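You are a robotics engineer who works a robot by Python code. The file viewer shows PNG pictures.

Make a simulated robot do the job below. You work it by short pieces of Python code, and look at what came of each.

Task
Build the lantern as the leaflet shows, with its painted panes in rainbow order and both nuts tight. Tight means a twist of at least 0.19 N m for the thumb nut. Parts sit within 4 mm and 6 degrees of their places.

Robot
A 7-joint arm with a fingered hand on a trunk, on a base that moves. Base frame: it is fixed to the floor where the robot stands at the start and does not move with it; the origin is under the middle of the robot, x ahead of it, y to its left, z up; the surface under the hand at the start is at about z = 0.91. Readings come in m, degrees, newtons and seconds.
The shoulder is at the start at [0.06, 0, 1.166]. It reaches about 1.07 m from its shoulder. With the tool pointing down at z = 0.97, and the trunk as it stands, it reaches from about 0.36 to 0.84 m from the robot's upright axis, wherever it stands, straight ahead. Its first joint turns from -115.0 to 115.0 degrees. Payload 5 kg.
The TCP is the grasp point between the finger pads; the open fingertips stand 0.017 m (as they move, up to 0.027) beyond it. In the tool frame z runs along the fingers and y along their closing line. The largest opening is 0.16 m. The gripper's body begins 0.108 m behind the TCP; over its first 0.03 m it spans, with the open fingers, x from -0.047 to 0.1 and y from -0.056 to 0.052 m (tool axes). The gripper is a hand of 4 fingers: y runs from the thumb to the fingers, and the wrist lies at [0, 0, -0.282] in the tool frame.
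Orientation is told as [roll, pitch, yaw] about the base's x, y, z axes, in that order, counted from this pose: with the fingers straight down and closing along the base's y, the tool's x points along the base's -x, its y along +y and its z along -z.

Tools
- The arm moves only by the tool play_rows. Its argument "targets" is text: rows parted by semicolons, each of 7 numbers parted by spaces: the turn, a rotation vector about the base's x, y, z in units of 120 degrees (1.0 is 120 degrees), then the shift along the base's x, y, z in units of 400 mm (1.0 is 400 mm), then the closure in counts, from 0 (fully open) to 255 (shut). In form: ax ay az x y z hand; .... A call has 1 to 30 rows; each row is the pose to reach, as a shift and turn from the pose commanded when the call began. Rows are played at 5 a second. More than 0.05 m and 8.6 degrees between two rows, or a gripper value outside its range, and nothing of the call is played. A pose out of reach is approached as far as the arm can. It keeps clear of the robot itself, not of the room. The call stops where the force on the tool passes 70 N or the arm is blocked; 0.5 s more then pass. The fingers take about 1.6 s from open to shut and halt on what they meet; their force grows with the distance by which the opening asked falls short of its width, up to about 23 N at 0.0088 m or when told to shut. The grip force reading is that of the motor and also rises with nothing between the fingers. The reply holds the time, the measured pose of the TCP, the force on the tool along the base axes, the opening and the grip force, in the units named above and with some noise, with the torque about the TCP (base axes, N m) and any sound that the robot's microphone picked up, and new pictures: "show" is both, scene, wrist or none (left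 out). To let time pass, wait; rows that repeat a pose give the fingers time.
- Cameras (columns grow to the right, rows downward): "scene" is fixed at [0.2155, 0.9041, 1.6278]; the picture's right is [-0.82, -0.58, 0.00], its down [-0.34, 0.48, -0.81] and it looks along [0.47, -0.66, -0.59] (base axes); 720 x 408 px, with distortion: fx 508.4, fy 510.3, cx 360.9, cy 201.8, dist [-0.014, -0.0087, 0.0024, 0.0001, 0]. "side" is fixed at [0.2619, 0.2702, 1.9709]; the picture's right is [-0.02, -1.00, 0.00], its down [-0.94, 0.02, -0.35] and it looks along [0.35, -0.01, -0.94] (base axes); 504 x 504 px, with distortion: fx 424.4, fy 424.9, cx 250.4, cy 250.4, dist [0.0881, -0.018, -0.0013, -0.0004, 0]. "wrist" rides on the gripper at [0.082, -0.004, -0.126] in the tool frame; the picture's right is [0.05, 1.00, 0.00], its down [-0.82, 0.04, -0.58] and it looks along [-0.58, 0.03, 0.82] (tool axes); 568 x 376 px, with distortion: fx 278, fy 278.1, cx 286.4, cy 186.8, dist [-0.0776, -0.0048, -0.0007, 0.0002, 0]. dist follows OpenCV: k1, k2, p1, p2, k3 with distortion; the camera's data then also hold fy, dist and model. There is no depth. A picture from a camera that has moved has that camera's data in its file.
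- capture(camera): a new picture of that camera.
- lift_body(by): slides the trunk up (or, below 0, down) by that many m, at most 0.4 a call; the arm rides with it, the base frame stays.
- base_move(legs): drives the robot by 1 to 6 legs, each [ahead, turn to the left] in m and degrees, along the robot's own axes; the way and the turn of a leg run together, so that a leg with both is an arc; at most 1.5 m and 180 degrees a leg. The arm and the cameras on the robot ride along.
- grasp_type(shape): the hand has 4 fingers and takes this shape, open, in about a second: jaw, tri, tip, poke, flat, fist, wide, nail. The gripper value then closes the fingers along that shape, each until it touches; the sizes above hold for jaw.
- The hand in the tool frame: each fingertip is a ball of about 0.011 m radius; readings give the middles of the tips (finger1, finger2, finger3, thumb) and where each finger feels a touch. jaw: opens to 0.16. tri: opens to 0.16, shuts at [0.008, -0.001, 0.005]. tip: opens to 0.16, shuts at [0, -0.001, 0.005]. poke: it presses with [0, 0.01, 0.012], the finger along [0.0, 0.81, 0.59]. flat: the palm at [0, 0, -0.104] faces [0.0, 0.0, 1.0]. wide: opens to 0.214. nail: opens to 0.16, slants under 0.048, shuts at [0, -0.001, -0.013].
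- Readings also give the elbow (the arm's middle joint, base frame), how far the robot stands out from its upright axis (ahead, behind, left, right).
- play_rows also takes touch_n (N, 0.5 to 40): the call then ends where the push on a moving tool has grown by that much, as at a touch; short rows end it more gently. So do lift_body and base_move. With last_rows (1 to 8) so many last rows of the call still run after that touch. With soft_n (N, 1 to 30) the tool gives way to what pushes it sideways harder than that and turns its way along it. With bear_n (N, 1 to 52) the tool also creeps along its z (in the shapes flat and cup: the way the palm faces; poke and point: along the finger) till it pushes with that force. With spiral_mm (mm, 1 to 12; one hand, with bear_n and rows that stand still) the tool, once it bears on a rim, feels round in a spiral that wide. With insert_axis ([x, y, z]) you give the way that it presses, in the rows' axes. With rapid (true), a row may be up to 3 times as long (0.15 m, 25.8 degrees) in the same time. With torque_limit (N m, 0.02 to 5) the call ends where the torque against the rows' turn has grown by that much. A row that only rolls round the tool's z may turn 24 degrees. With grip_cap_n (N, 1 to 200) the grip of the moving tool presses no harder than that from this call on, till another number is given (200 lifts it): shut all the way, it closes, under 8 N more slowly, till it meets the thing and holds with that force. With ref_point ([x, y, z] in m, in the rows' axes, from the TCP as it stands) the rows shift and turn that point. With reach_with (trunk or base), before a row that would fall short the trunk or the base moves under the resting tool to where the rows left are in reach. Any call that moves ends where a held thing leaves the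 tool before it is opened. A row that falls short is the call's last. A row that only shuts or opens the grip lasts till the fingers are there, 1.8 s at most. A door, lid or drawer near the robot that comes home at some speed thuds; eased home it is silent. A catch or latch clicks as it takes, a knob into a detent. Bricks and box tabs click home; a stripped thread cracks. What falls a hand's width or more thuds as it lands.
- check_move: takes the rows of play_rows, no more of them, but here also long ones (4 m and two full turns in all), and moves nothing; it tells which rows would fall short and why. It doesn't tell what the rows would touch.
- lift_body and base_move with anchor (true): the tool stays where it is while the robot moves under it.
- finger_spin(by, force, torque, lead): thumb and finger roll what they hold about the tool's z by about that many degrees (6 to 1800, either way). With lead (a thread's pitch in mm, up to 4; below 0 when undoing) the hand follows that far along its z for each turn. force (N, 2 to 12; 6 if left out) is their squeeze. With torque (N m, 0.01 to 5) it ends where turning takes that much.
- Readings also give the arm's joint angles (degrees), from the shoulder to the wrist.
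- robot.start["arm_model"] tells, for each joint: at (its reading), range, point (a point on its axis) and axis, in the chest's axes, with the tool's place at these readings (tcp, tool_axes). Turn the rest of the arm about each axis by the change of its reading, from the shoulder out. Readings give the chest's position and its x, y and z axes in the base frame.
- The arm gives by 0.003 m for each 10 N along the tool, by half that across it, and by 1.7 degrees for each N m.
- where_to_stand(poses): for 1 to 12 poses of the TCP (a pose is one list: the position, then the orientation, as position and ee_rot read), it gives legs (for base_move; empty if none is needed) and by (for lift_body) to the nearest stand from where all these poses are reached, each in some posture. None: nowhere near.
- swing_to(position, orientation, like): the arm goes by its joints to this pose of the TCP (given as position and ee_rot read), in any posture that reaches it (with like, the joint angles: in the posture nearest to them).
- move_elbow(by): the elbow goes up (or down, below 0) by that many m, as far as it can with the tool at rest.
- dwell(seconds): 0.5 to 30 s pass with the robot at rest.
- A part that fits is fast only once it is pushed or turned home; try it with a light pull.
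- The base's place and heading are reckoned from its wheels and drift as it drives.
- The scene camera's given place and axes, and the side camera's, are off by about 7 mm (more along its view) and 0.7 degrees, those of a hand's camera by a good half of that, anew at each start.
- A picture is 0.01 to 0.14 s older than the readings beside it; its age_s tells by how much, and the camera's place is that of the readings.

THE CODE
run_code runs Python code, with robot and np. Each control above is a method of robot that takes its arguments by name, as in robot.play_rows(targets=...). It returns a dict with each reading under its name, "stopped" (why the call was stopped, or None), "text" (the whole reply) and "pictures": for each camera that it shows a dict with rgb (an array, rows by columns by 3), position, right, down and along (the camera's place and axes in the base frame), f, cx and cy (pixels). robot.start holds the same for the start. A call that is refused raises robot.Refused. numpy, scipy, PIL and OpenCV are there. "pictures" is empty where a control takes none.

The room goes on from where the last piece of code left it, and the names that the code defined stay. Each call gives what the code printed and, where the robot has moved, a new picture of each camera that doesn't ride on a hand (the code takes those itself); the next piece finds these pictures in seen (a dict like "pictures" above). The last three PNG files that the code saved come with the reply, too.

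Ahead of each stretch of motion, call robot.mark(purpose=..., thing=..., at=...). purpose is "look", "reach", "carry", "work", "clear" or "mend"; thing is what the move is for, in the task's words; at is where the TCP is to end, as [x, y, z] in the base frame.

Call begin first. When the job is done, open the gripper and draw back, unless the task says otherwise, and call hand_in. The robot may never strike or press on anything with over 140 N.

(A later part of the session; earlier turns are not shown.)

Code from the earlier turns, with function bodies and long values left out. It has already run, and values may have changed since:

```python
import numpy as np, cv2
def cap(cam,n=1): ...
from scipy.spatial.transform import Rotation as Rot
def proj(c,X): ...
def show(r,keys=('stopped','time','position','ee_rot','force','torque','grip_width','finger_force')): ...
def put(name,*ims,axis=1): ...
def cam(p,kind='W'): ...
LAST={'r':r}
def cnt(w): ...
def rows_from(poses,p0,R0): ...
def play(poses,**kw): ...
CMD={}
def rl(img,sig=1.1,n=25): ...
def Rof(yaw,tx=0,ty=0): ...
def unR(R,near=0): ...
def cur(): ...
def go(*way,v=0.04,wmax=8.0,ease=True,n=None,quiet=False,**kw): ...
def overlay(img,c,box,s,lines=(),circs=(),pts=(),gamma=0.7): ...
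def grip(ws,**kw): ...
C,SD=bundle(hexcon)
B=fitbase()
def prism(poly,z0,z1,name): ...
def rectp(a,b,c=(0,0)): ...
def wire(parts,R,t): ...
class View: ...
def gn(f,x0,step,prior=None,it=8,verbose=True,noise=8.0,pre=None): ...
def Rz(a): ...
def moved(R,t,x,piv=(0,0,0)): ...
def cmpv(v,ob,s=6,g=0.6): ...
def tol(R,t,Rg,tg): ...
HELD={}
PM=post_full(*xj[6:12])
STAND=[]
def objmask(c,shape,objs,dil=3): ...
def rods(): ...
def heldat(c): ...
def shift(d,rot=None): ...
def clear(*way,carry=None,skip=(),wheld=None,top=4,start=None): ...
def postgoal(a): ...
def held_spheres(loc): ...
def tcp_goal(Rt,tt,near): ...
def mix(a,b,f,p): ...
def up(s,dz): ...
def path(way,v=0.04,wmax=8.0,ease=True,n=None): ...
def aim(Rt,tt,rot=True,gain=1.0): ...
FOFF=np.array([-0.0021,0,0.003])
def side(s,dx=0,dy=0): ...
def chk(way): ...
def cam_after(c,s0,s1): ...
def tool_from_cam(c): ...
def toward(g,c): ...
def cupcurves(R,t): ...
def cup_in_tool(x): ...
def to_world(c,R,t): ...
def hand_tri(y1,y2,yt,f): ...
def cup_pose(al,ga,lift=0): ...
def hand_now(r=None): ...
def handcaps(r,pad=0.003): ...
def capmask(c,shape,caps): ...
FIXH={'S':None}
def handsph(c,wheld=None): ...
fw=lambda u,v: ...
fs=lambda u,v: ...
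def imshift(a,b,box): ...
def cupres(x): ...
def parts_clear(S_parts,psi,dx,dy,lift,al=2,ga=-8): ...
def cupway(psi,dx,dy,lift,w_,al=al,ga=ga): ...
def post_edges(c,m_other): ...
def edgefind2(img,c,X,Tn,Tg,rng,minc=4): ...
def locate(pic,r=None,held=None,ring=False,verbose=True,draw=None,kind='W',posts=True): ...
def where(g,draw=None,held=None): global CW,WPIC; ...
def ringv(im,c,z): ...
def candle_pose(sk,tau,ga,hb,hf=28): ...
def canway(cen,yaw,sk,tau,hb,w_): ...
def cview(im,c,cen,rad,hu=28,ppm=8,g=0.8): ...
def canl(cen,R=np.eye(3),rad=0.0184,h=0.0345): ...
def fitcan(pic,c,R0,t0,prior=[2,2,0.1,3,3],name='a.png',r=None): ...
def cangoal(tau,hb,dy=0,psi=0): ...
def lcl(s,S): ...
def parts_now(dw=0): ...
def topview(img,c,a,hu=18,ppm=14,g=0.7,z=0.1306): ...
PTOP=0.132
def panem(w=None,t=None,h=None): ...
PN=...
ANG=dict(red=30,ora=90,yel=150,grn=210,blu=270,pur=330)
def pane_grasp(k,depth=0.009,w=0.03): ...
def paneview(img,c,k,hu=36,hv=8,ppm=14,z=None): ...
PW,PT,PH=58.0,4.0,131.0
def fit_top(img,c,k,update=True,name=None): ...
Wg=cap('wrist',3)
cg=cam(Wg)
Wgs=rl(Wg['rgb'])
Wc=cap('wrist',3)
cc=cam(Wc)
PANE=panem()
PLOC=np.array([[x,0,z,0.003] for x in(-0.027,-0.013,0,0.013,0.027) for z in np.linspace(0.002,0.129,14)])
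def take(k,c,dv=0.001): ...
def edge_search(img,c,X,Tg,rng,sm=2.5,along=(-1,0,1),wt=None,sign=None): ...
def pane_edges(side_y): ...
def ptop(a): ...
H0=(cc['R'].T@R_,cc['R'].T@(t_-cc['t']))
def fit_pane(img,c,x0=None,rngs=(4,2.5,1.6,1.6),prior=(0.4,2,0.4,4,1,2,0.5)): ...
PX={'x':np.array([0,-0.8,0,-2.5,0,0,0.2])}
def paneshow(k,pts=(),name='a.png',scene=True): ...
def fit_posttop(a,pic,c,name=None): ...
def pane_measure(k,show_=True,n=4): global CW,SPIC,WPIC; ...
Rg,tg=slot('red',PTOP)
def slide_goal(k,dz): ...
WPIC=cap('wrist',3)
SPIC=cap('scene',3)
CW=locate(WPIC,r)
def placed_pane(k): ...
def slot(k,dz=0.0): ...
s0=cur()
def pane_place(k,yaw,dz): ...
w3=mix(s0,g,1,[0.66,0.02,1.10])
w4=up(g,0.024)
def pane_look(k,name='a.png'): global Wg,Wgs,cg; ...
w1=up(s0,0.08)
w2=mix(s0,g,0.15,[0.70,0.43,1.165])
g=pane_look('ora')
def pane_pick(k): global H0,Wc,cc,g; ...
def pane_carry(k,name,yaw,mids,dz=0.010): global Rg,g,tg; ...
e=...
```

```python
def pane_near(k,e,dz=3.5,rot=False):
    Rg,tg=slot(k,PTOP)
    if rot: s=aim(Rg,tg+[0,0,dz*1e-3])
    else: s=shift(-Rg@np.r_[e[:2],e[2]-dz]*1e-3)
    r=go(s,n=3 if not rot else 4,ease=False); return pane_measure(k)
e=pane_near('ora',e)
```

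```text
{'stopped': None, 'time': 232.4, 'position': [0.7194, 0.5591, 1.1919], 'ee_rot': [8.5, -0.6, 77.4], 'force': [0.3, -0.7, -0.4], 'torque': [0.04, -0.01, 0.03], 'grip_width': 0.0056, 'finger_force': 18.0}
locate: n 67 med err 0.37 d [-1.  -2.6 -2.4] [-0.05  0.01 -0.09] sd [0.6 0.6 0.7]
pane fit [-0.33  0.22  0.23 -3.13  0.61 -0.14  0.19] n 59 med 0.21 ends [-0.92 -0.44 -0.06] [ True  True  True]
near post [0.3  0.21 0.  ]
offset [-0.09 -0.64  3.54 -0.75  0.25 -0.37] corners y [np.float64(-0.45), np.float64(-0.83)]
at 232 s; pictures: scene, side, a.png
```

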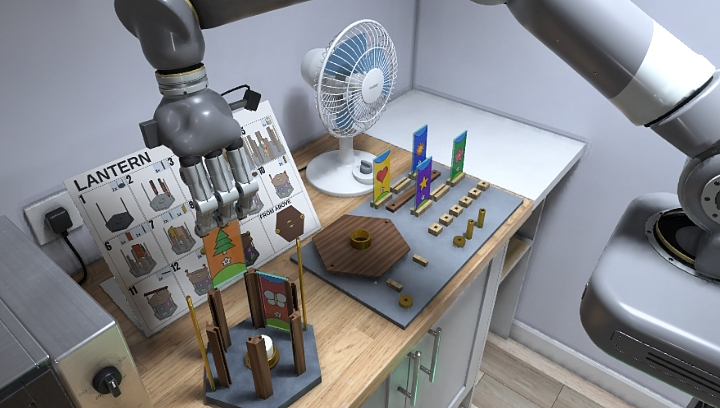

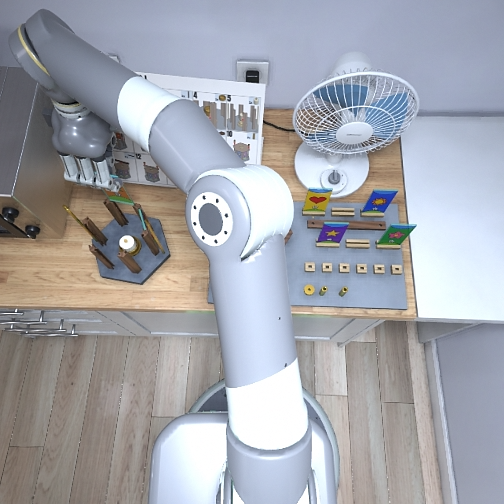

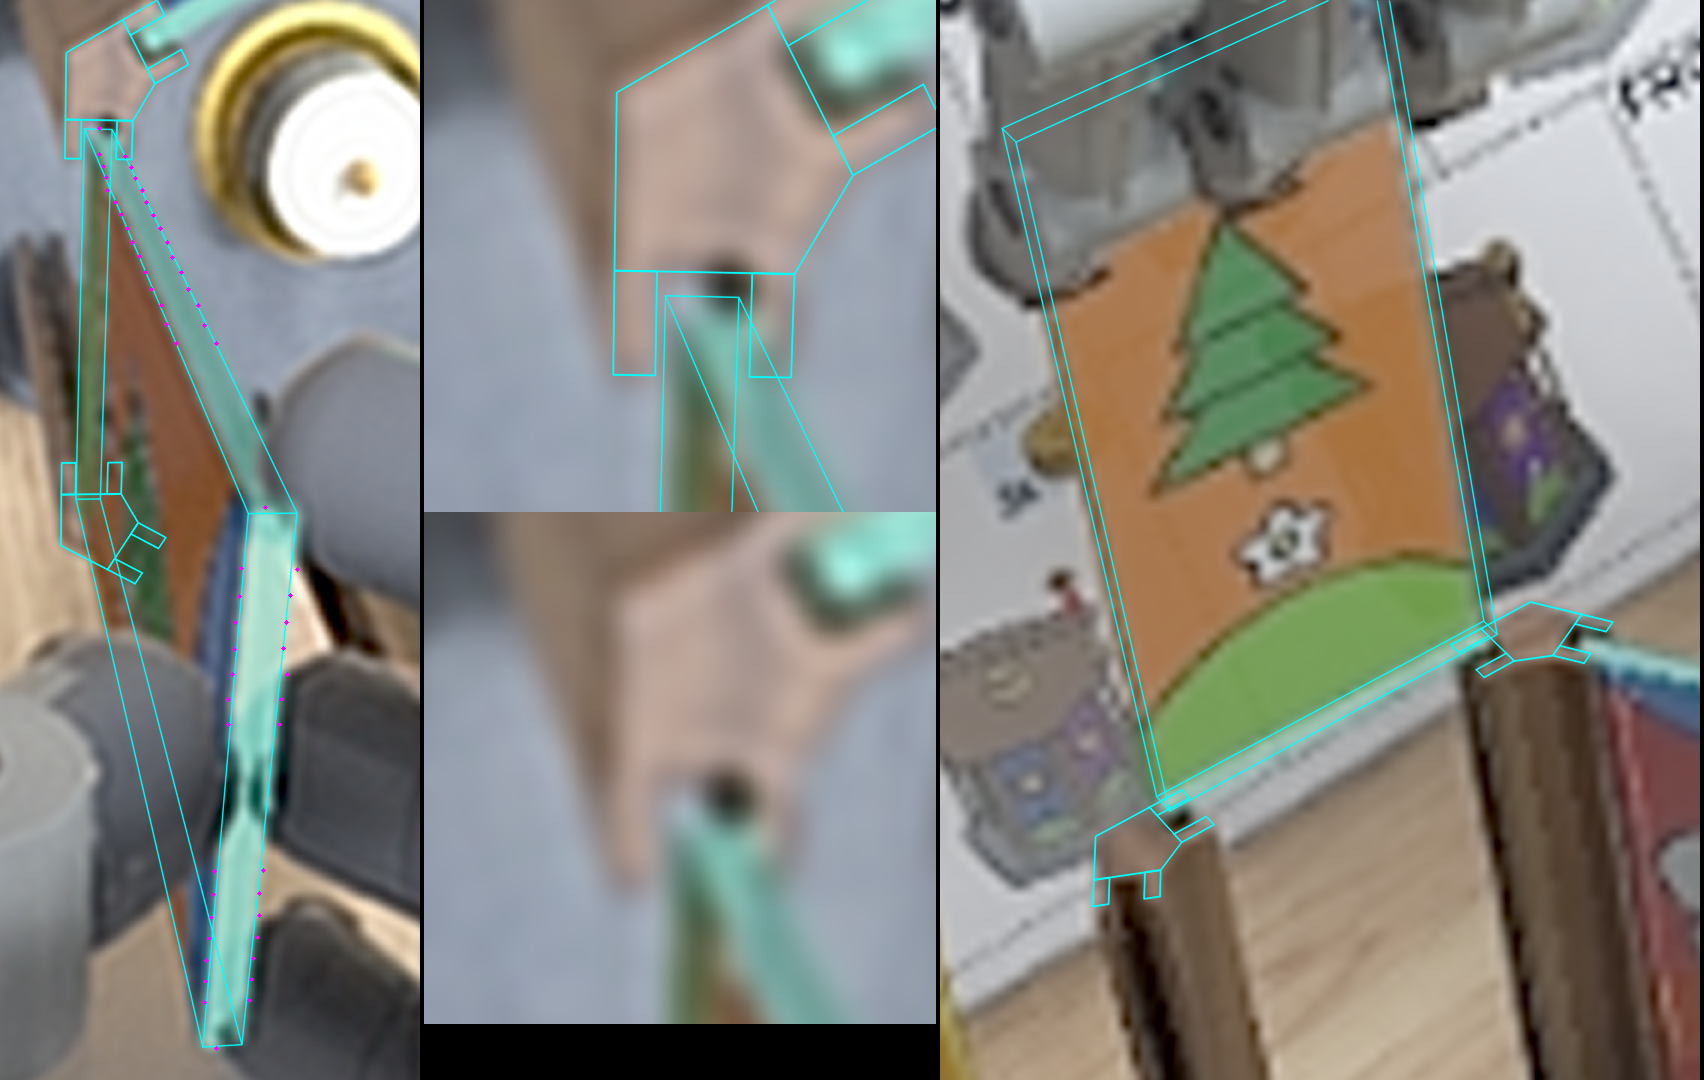

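```python
def corner_fit(k,name='a.png'):
    c=CW; a=ANG[k]-30; Rp,tp=postgoal(a); R0,t0=heldat(c); parts=[P for P in PM if P['name']!='tenon']; sh=WPIC['rgb'].shape; Rg,tg=slot(k,PTOP)
    pm=[prism(rectp(20,PT,(-PW/2+10,0)),0,45,'pane')]
    others=[o for o in STAND if len(o[0])==1 and o[0][0]['name']=='pane' and np.linalg.norm(o[2]-tp)<0.05]
    u=proj(c,t0+R0@[-0.029,0,0]); yy,xx=np.mgrid[:sh[0],:sh[1]]
    inc=objmask(c,sh,[([dict(P,z=(PTOP-0.001,PTOP)) for P in parts],Rp,tp)],3)|((np.abs(xx-u[0]-2)<9)&(yy>u[1]-3)&(yy<u[1]+11))
    ex=~inc|objmask(c,sh,rods()+others,2)
    o=lambda x:[(parts,Rp,tp+Rg@np.r_[x[2:4],0]*1e-3),(pm,R0,t0+Rg@np.r_[x[:2],0]*1e-3)]
    v=View(WPIC['rgb'],c,o(np.zeros(4)),1.15,excl=ex,margin=4,cell=8,ss=5)
    x,sd=gn(lambda x:v.res(o(x)),np.zeros(4),[.2]*4,prior=[1.5,1,1,1],it=5)
    e=tol(R0,t0,Rg,tg); e[:2]+=x[:2]-x[2:4]; print('refined offset',e.round(2))
    put(name,*cmpv(v,o(x),14)); return e
e2=corner_fit('ora')
```

```text
fit [1.07 0.79 0.14 0.28] sd [0.15 0.09 0.08 0.06] rms 4.78 it 2
refined offset [ 0.84 -0.14  3.54 -0.75  0.25 -0.37]
at 232 s; pictures: a.png
```

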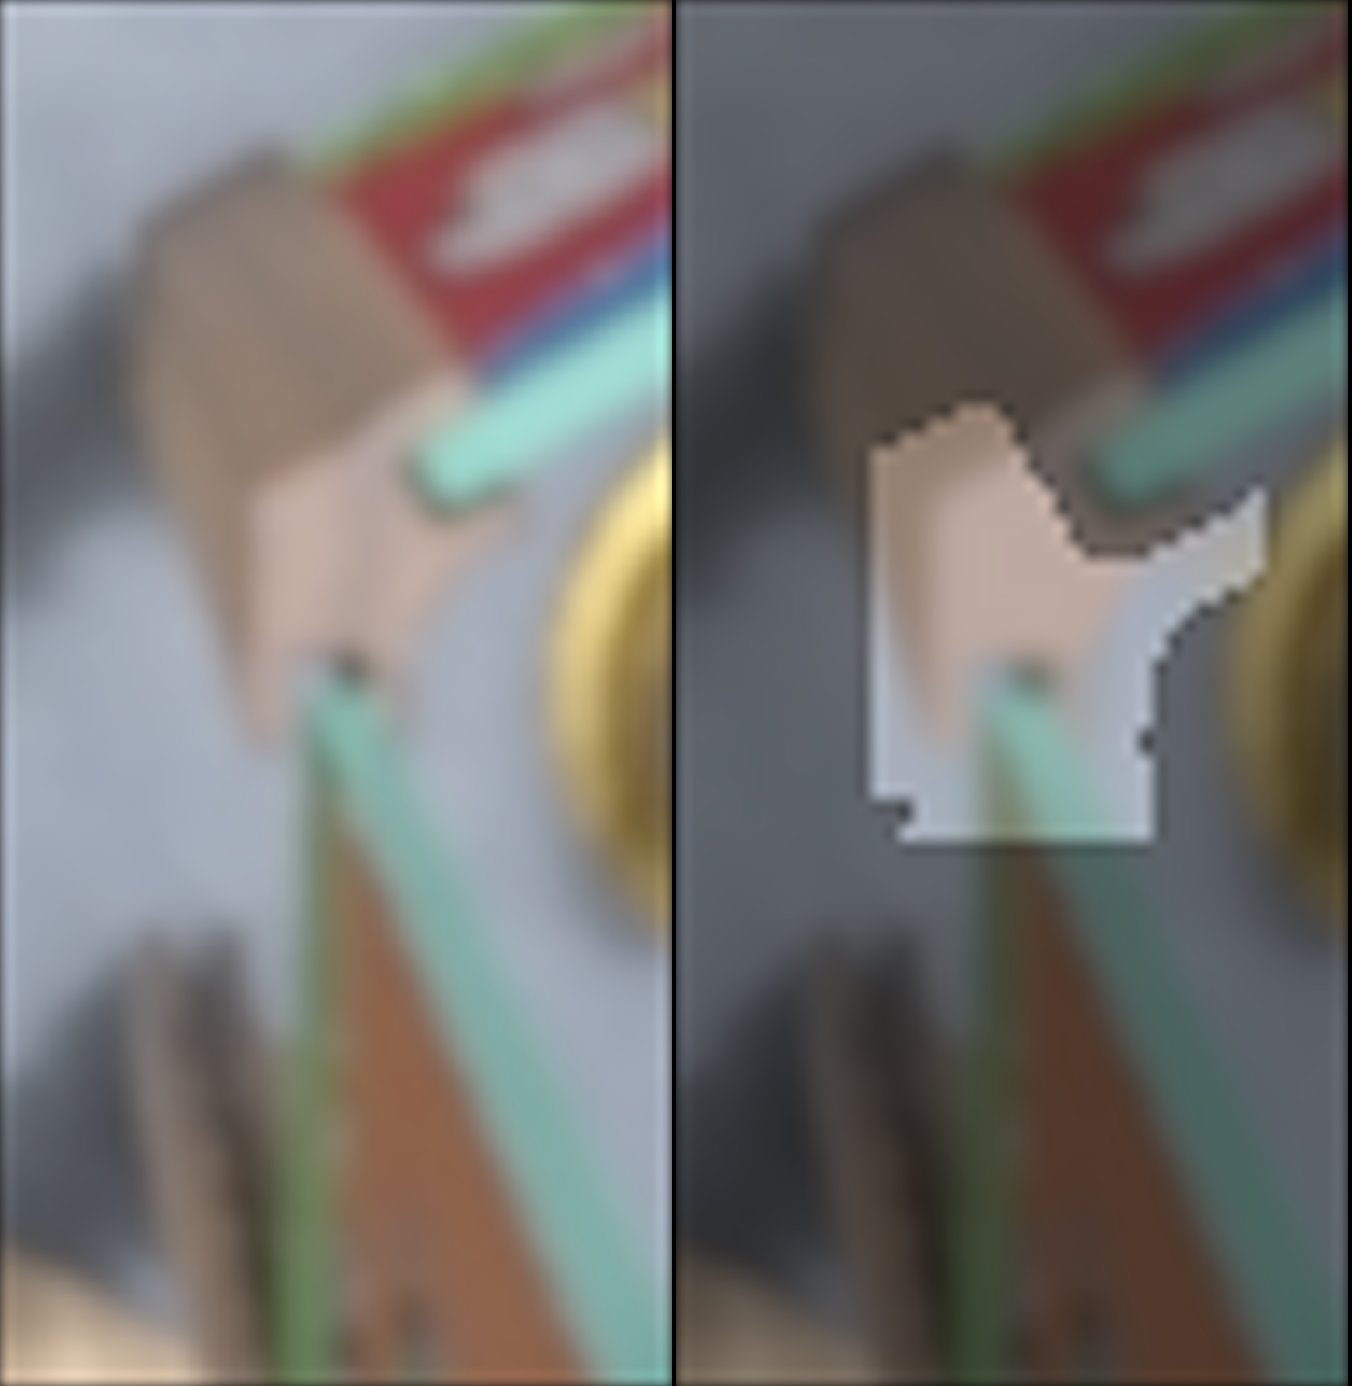

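```python
def pane_enter(k,c2,ez):
    global WPIC,SPIC,CW
    Rg,tg=slot(k,PTOP); d=-Rg@np.r_[c2,0]*1e-3
    r=go(shift(d+[0,0,-0.001]),shift(d+[0,0,-(ez+7)*1e-3]),v=0.002,ease=False,touch_n=3)
    WPIC=cap('wrist',3); SPIC=cap('scene',3); CW=locate(WPIC,r,PANE); print(tol(*heldat(CW),Rg,tg).round(2),r['fingertips']); paneshow(k); return r
def set_bottom(e_old,e_new):
    PX['x'][4]-=np.degrees((e_new[0]-e_old[0])/122); PX['x'][3]+=np.degrees((e_new[1]-e_old[1])/122)
    R,t=moved(CW['R']@H0[0],CW['R']@H0[1]+CW['t'],PX['x'],(0,0,0.122)); HELD['R'],HELD['t']=CW['R'].T@R,CW['R'].T@(t-CW['t'])
set_bottom(e,e2); print(tol(*heldat(CW),Rg,tg))
r=pane_enter('ora',[0.7,-0.25],3.5)
```

```text
[ 0.8395 -0.1414  3.5313 -0.5127 -0.1871 -0.3758]
{'stopped': None, 'time': 234.1, 'position': [0.719, 0.5569, 1.1818], 'ee_rot': [8.5, -0.6, 77.4], 'force': [0.3, 0.2, -0.7], 'torque': [0.05, 0.0, 0.01], 'grip_width': 0.0056, 'finger_force': 17.8}
locate: n 65 med err 0.41 d [-1.1 -3.4 -2.3] [-0.04  0.02 -0.07] sd [0.6 0.6 0.7]
[-0.17  0.75 -7.68 -0.47 -0.21 -0.33] [[0.0307, 0.0115, 0.005], [0.0, 0.0102, 0.005], [-0.0302, 0.0103, 0.0049], [-0.0004, -0.011, 0.0026]]
at 234 s; pictures: scene, side, a.png
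```

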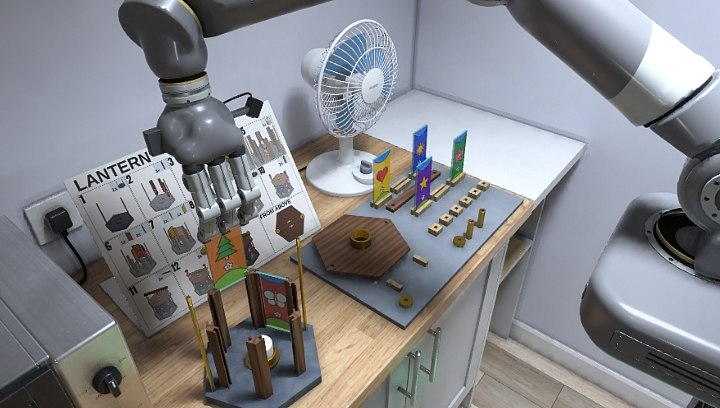

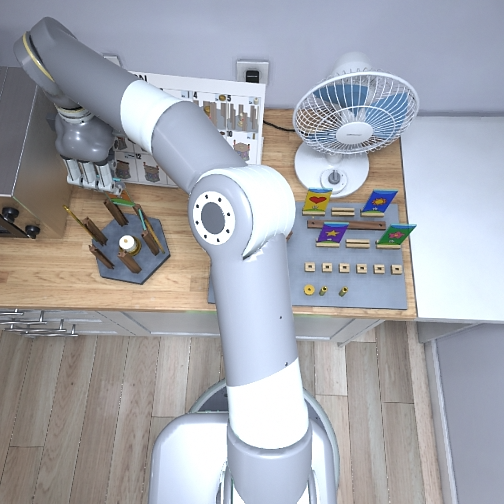

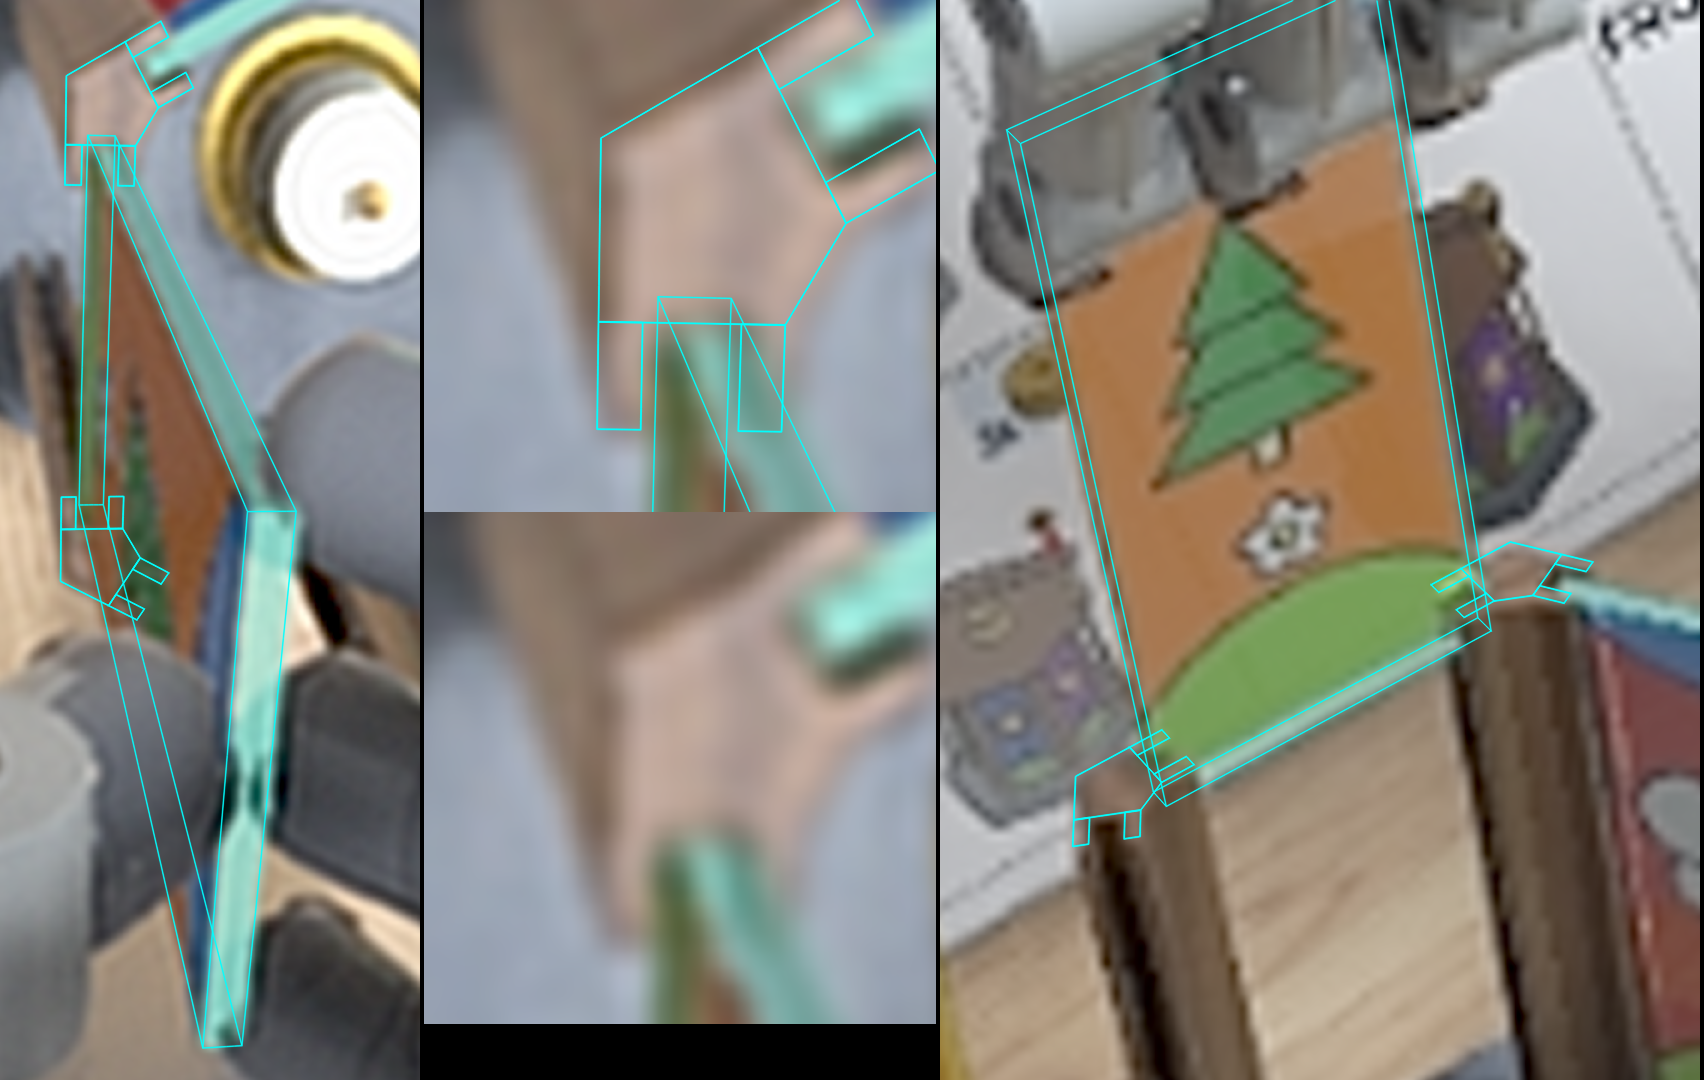

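```python
def pane_slide(k,name):
    global WPIC,SPIC,CW
    d=slide_goal(k,0.0235); p,Rt=tool_from_cam(CW); T=np.array(LAST['r']['fingertips'])
    low=min((p+Rt@(T[i]+FOFF))[2] for i in(0,2))-0.012; d[2]=B[2]+PTOP+0.002-low; print('slide',(d*1e3).round(1))
    robot.mark(purpose='work',thing=name,at=[float(v) for v in CMD['p']+d])
    r=go(shift(d),v=0.005,ease=False,touch_n=4)
    WPIC=cap('wrist',2); CW=locate(WPIC,r,PANE); e=tol(*heldat(CW),*slot(k)); print(e.round(1))
    if e[2]>29: print('not released'); return False
    robot.mark(purpose='clear',thing=name,at=[float(v) for v in CMD['p']+[0,0,0.08]])
    r=grip((0.012,0.022))
    WPIC=cap('wrist',3); SPIC=cap('scene',3); CW=locate(WPIC,r)
    L=wire(panem(h=130.5),*slot(k))+ptop(ANG[k]-30)+ptop(ANG[k]+30)
    put('a.png',overlay(rl(WPIC['rgb']),CW,(200,30,400,250),4,L),overlay(SPIC['rgb'],C['S'],(180,200,330,408),5,L)); placed_pane(k); return True
if pane_slide('ora','orange pane'):
    for k,yaws in(('yel',(-222.4,137.6)),):
        g=pane_grasp(k,w=0.022)
        for yaw in yaws:
            p=pane_place(k,yaw,PTOP+0.01); rows=[up(cur(),0.08),up(g,0.03),g,up(g,0.15),p,up(p,-0.12)]
            t=robot.check_move(targets=rows_from(path([cur()]+rows,0.15,25,False)[:30],CMD['p'],CMD['R']))['text']; print(yaw,t.split('\nfingertips')[0])
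```

```text
slide [  1.8   0.2 -99.7]
{'stopped': None, 'time': 238.5, 'position': [0.7208, 0.5575, 1.0818], 'ee_rot': [8.5, -0.6, 77.4], 'force': [0.4, -0.2, -1.0], 'torque': [0.0, 0.06, 0.01], 'grip_width': 0.0053, 'finger_force': 18.3}
locate: n 34 med err 0.45 d [-1.1 -3.5 -1.9] [-0.08 -0.03 -0.05] sd [0.6 0.5 0.7]
[ 0.3 -1.4 25.  -0.4 -0.1 -0.4]
{'stopped': None, 'time': 239.9, 'position': [0.7209, 0.5577, 1.0817], 'ee_rot': [8.5, -0.6, 77.4], 'force': [1.1, -0.1, 0.3], 'torque': [0.01, 0.01, 0.02], 'grip_width': 0.0216, 'finger_force': 0.0}
[[0.03, 0.0211, 0.0059], [-0.0005, 0.0206, 0.0067], [-0.0297, 0.021, 0.006], [0.0003, -0.0227, 0.0044]] {}
locate: n 35 med err 0.55 d [-0.8 -3.8 -1.1] [-0.08 -0.03 -0.07] sd [0.5 0.5 0.8]
-222.4 would fall short: row 10, 11, 12, 13, 14, 15 (row 10: joint 7 at its end (1 is at the shoulder); short by 0.05 m and 169.0 degrees; another posture of the arm reaches the last pose; with reach_with the robot looks for a place from which the rows are in reach)
137.6 would fall short: row 17, 18, 19 (row 17: joint 7 at its end (1 is at the shoulder); short by 0.014 m and 6.0 degrees; another posture of the arm reaches the last pose; with reach_with the robot looks for a place from which the rows are in reach)
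at 240 s; pictures: scene, side, a.png
```

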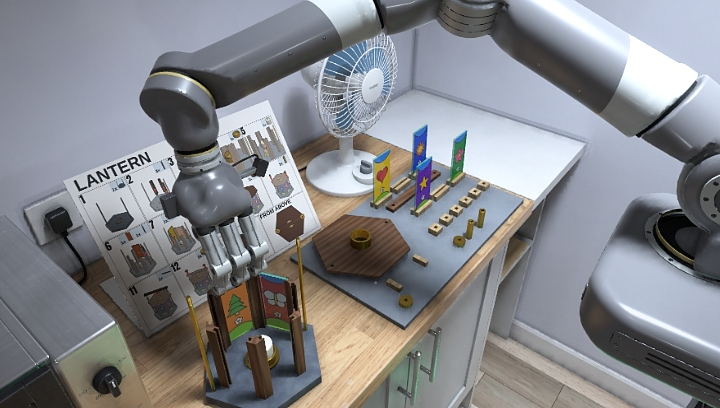

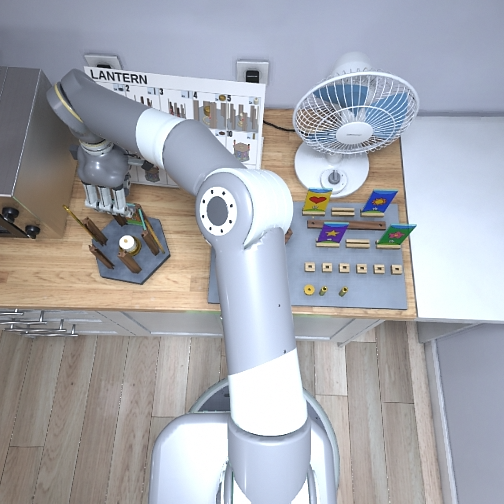

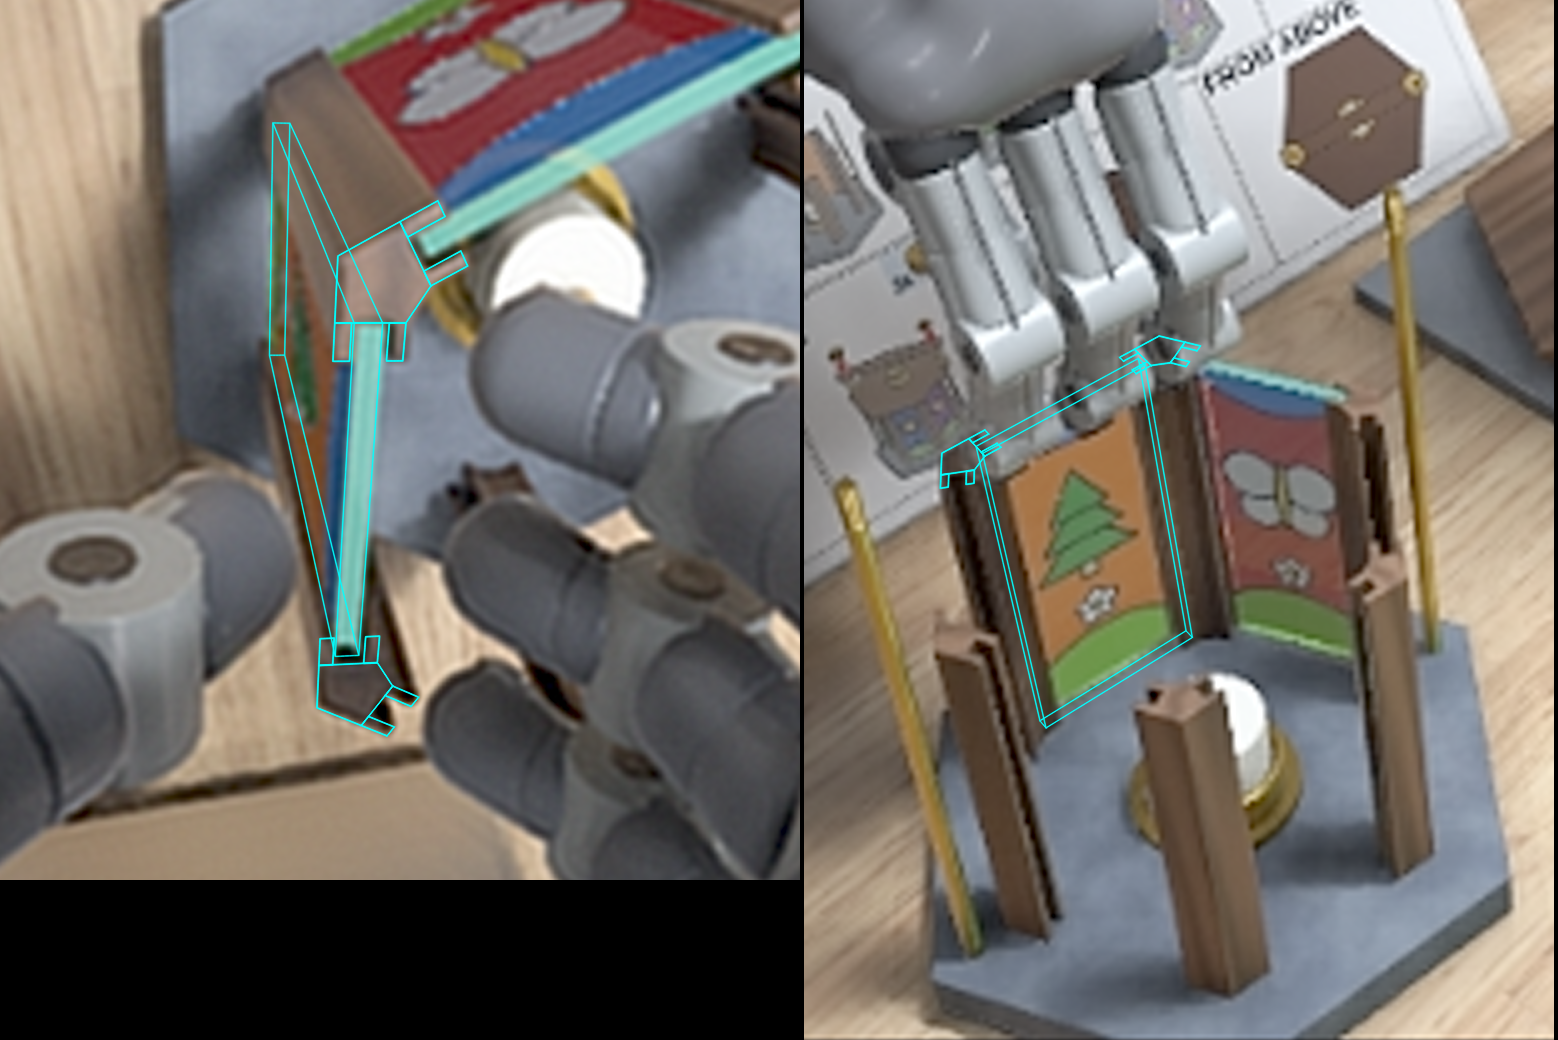

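```python
print(LAST['r']['joint angles'],LAST['r']["joints allow a turn about the tool's z of"])
def rows_unw(poses,p0,R0):
    out=[]; prev=np.zeros(3)
    for p,R,c in poses:
        v=Rot.from_matrix(R@R0.T).as_rotvec(); a=np.linalg.norm(v)
        if a>1e-6: v=min([v/a*(a+2*np.pi*k) for k in(-1,0,1)],key=lambda w:np.linalg.norm(w-prev))
        prev=v; out.append(' '.join('%.5f'%x for x in np.r_[np.degrees(v)/120,(p-p0)/0.4])+' %d'%round(c))
    return '; '.join(out)
g=pane_grasp('yel',w=0.022)
for yaw in(-200,-222.4,-240):
    p=pane_place('yel',yaw,PTOP+0.01); rows=[up(cur(),0.08),up(g,0.03),g,up(g,0.15),p,up(p,-0.12)]
    t=robot.check_move(targets=rows_unw(path([cur()]+rows,0.15,18,False)[:30],CMD['p'],CMD['R']))['text']; print(yaw,t.split('\nfingertips')[0])
```

```text
[0.1, 61.8, 51.5, 70.1, -64.4, 86.3, -144.6] [360.0, -30.0]
-200 every row is in reach
-222.4 every row is in reach
-240 every row is in reach
at 240 s; pictures: scene, side
```

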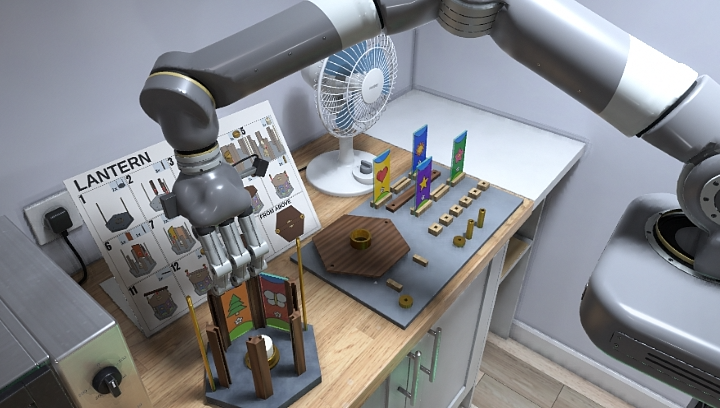

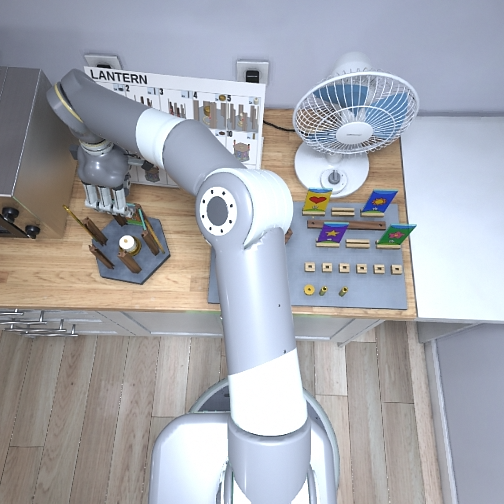

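```python
rows_from=rows_unw
TX=-5.0; PIN=np.array([0,0.001,0.005]); PN['yel']['R']=Rz(-93.5)
def pane_reach(k,name,mids):
    global g
    g=pane_grasp(k,w=0.022); s0=cur(); way=mids(s0,g)+[up(g,0.024)]
    m=clear(*way[1:],g,start=way[0],top=5,skip=[k]); clear(way[0],top=3); ok=chk(way+[g])
    if m<0.008 or not ok: print('not moved'); return
    robot.mark(purpose='reach',thing=name,at=[float(v) for v in g[:3]])
    r=go(*way,v=0.04,wmax=8.3,ease='soft'); g=pane_look(k)
pane_reach('yel','yellow pane',lambda s0,g:[up(s0,0.03),mix(s0,g,0.12,[0.735,0.50,1.16]),mix(s0,g,0.95,[0.715,0.15,1.115]),up(side(g,0,-0.012),0.034)])
```

```text
clear: hand-fan 12mm @0.95 [-41.0, 65.0, -51.0]; hand-pur 34mm @0.99 [-2.0, -49.0, -36.0]; hand-Lora 37mm @0.00 [-2.0, -24.0, 7.0]; hand-rod0 40mm @0.07 [37.0, 45.0, -5.0]; hand-post120 40mm @0.00 [-32.0, 21.0, 8.0]
clear: hand-post120 13mm @0.00 [-32.0, 21.0, 8.0]; hand-Lora 14mm @0.00 [-2.0, -24.0, 7.0]; hand-post60 15mm @0.00 [28.0, 21.0, 8.0]
every row is in reach
{'stopped': None, 'time': 245.9, 'position': [0.7495, 0.0853, 1.0755], 'ee_rot': [4.7, -0.1, -93.7], 'force': [0.9, 0.3, -0.3], 'torque': [-0.02, -0.01, 0.03], 'grip_width': 0.0219, 'finger_force': 0.1}
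yel ends -29.0 28.0 width 57.0 centre -0.50 1.47 yaw 0.12 thick 3.6
off [ 0.6 -0.2 24.3] [-0.18  0.34  0.05]
at 246 s; pictures: scene, side, b.png, a.png
```

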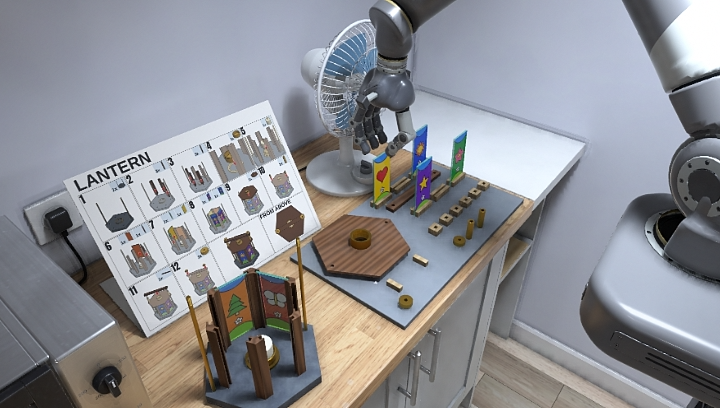

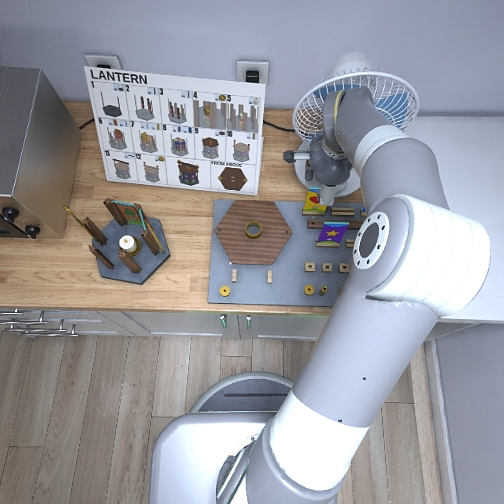

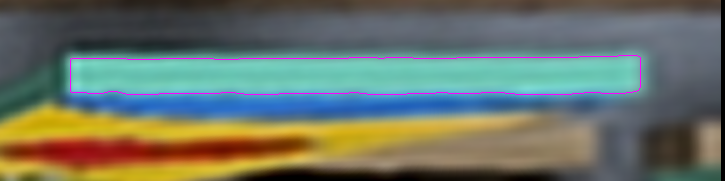

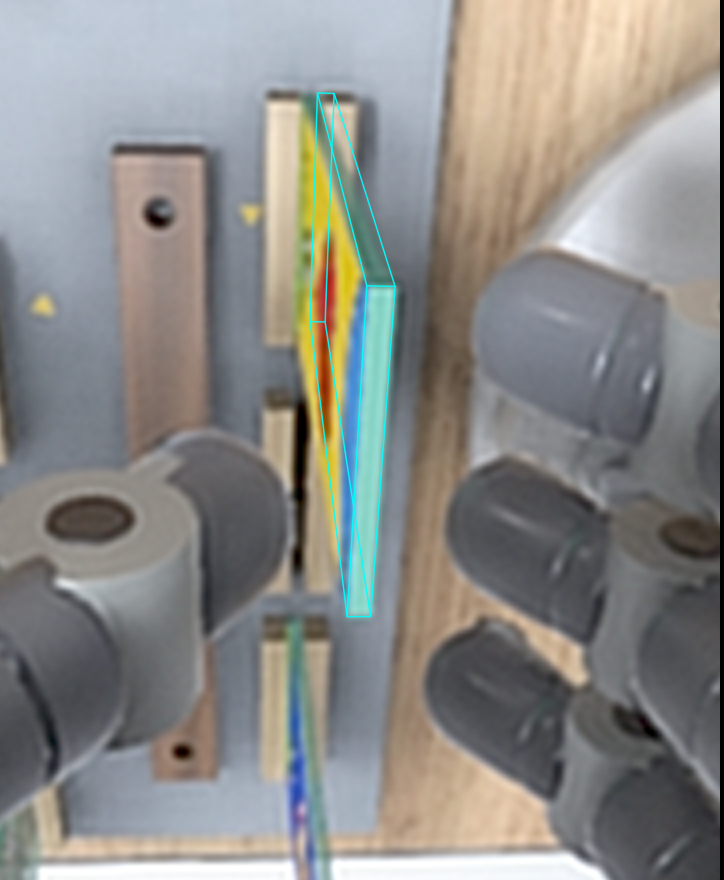

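```python
ok=pane_pick('yel'); print(ok)
```

```text
{'stopped': None, 'time': 247.4, 'position': [0.7484, 0.0857, 1.051], 'ee_rot': [4.7, -0.1, -93.7], 'force': [-0.6, 0.4, -0.4], 'torque': [0.01, 0.0, -0.02], 'grip_width': 0.0219, 'finger_force': 0.0}
yel ends -27.2 30.3 width 57.5 centre 1.55 -1.78 yaw -0.11 thick 3.7
off [-0.7 -0.3  0.9] [-0.06  0.23 -0.01]
{'stopped': None, 'time': 250.0, 'position': [0.7487, 0.0856, 1.0512], 'ee_rot': [4.8, -0.1, -93.6], 'force': [-0.7, 0.2, 0.3], 'torque': [-0.03, -0.02, 0.02], 'grip_width': 0.0031, 'finger_force': 17.9}
[[0.0299, 0.0108, 0.0052], [0.0002, 0.0114, 0.0063], [-0.0302, 0.0112, 0.0065], [-0.0007, -0.0113, 0.0026]] [[0.0279, 0.003, 0.0045], [-0.0001, 0.0031, 0.0049], [-0.0301, 0.003, 0.005], [0.0, -0.0003, 0.0031]]
pane fit [ 0.49 -0.93  0.12 -2.07 -0.   -0.54  0.26] n 38 med 0.19 ends [-0.22 -0.01 -0.72] [ True  True False]
True
at 250 s; pictures: scene, side, b.png, a.png
```

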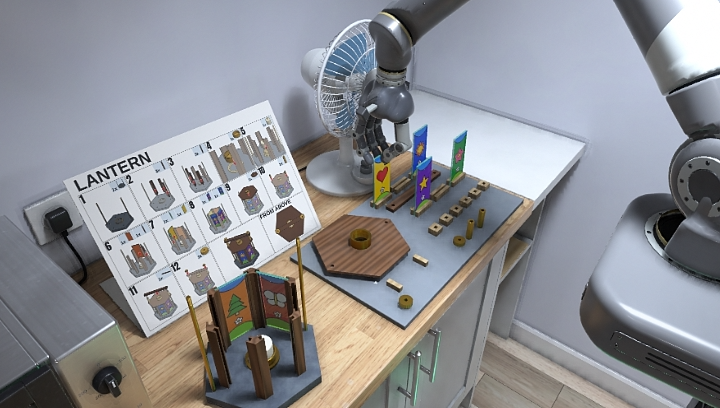

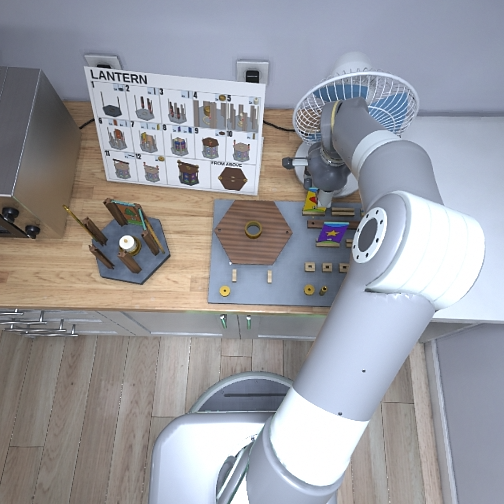

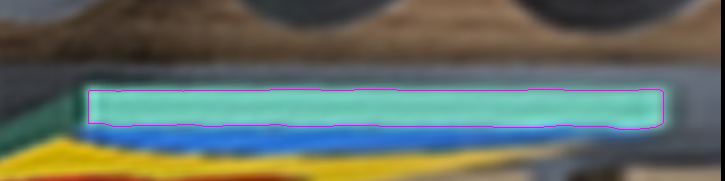

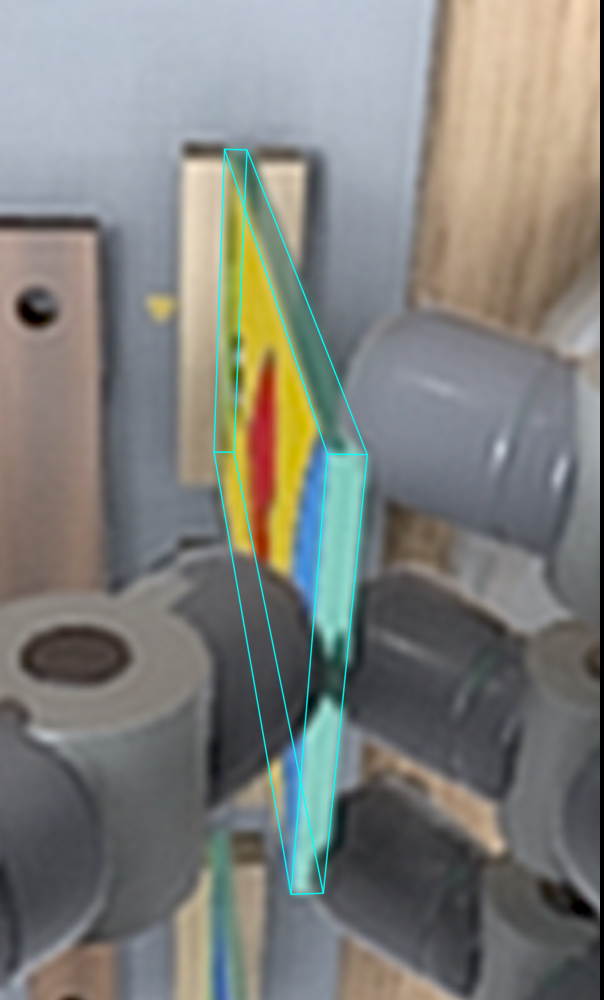

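```python
def pre_tilt(dt=-0.55):
    PX['x'][3]+=dt; R,t=moved(cc['R']@H0[0],cc['R']@H0[1]+cc['t'],PX['x'],(0,0,0.122)); HELD['R'],HELD['t']=cc['R'].T@R,cc['R'].T@(t-cc['t'])
pre_tilt()
e=pane_carry('yel','yellow pane',-222.4,lambda s0,g:[up(s0,0.024),up(side(s0,0.015,-0.022),0.06),mix(s0,g,0.1,[0.715,0.22,1.18]),mix(s0,g,0.75,[0.705,0.46,1.225]),mix(s0,g,1,[0.70,0.59,1.225])])
if e is not None: 
    import shutil; shutil.copy('a.png','b.png'); e2=corner_fit('yel')
```

```text
clear: held-Lora 16mm @0.99 [24.0, -15.0, 128.0]; held-rod180 17mm @0.97 [-30.0, -15.0, 128.0]; hand-fan 19mm @0.00 [-41.0, 59.0, -49.0]; held-table 26mm @0.00 [-30.0, -15.0, 128.0]; held-rod0 30mm @0.73 [-30.0, -10.0, 89.0]; held-Lred 34mm @0.78 [-30.0, -15.0, 128.0]
every row is in reach
{'stopped': None, 'time': 255.7, 'position': [0.7031, 0.6147, 1.2042], 'ee_rot': [7.3, -0.1, 138.0], 'force': [0.0, -0.5, -1.4], 'torque': [-0.02, 0.01, 0.04], 'grip_width': 0.0031, 'finger_force': 18.1}
locate: n 53 med err 0.38 d [ 0.4 -3.9 -2. ] [-0.03 -0.02 -0.07] sd [0.7 0.6 0.8]
pane fit [ 0.04 -0.9   0.18 -2.15  0.38 -0.4   0.31] n 47 med 0.20 ends [ 0.05 -0.22 -0.02] [ True  True  True]
near post [ 0.18 -0.15  0.  ]
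offset [-3.4   1.65 12.92  0.38  0.48  0.29] corners y [np.float64(1.51), np.float64(1.8)]
fit [2.91 0.13 0.03 0.18] sd [0.27 0.12 0.1  0.12] rms 2.76 it 4
refined offset [-0.52  1.61 12.92  0.38  0.48  0.29]
at 256 s; pictures: scene, side, b.png, a.png
```

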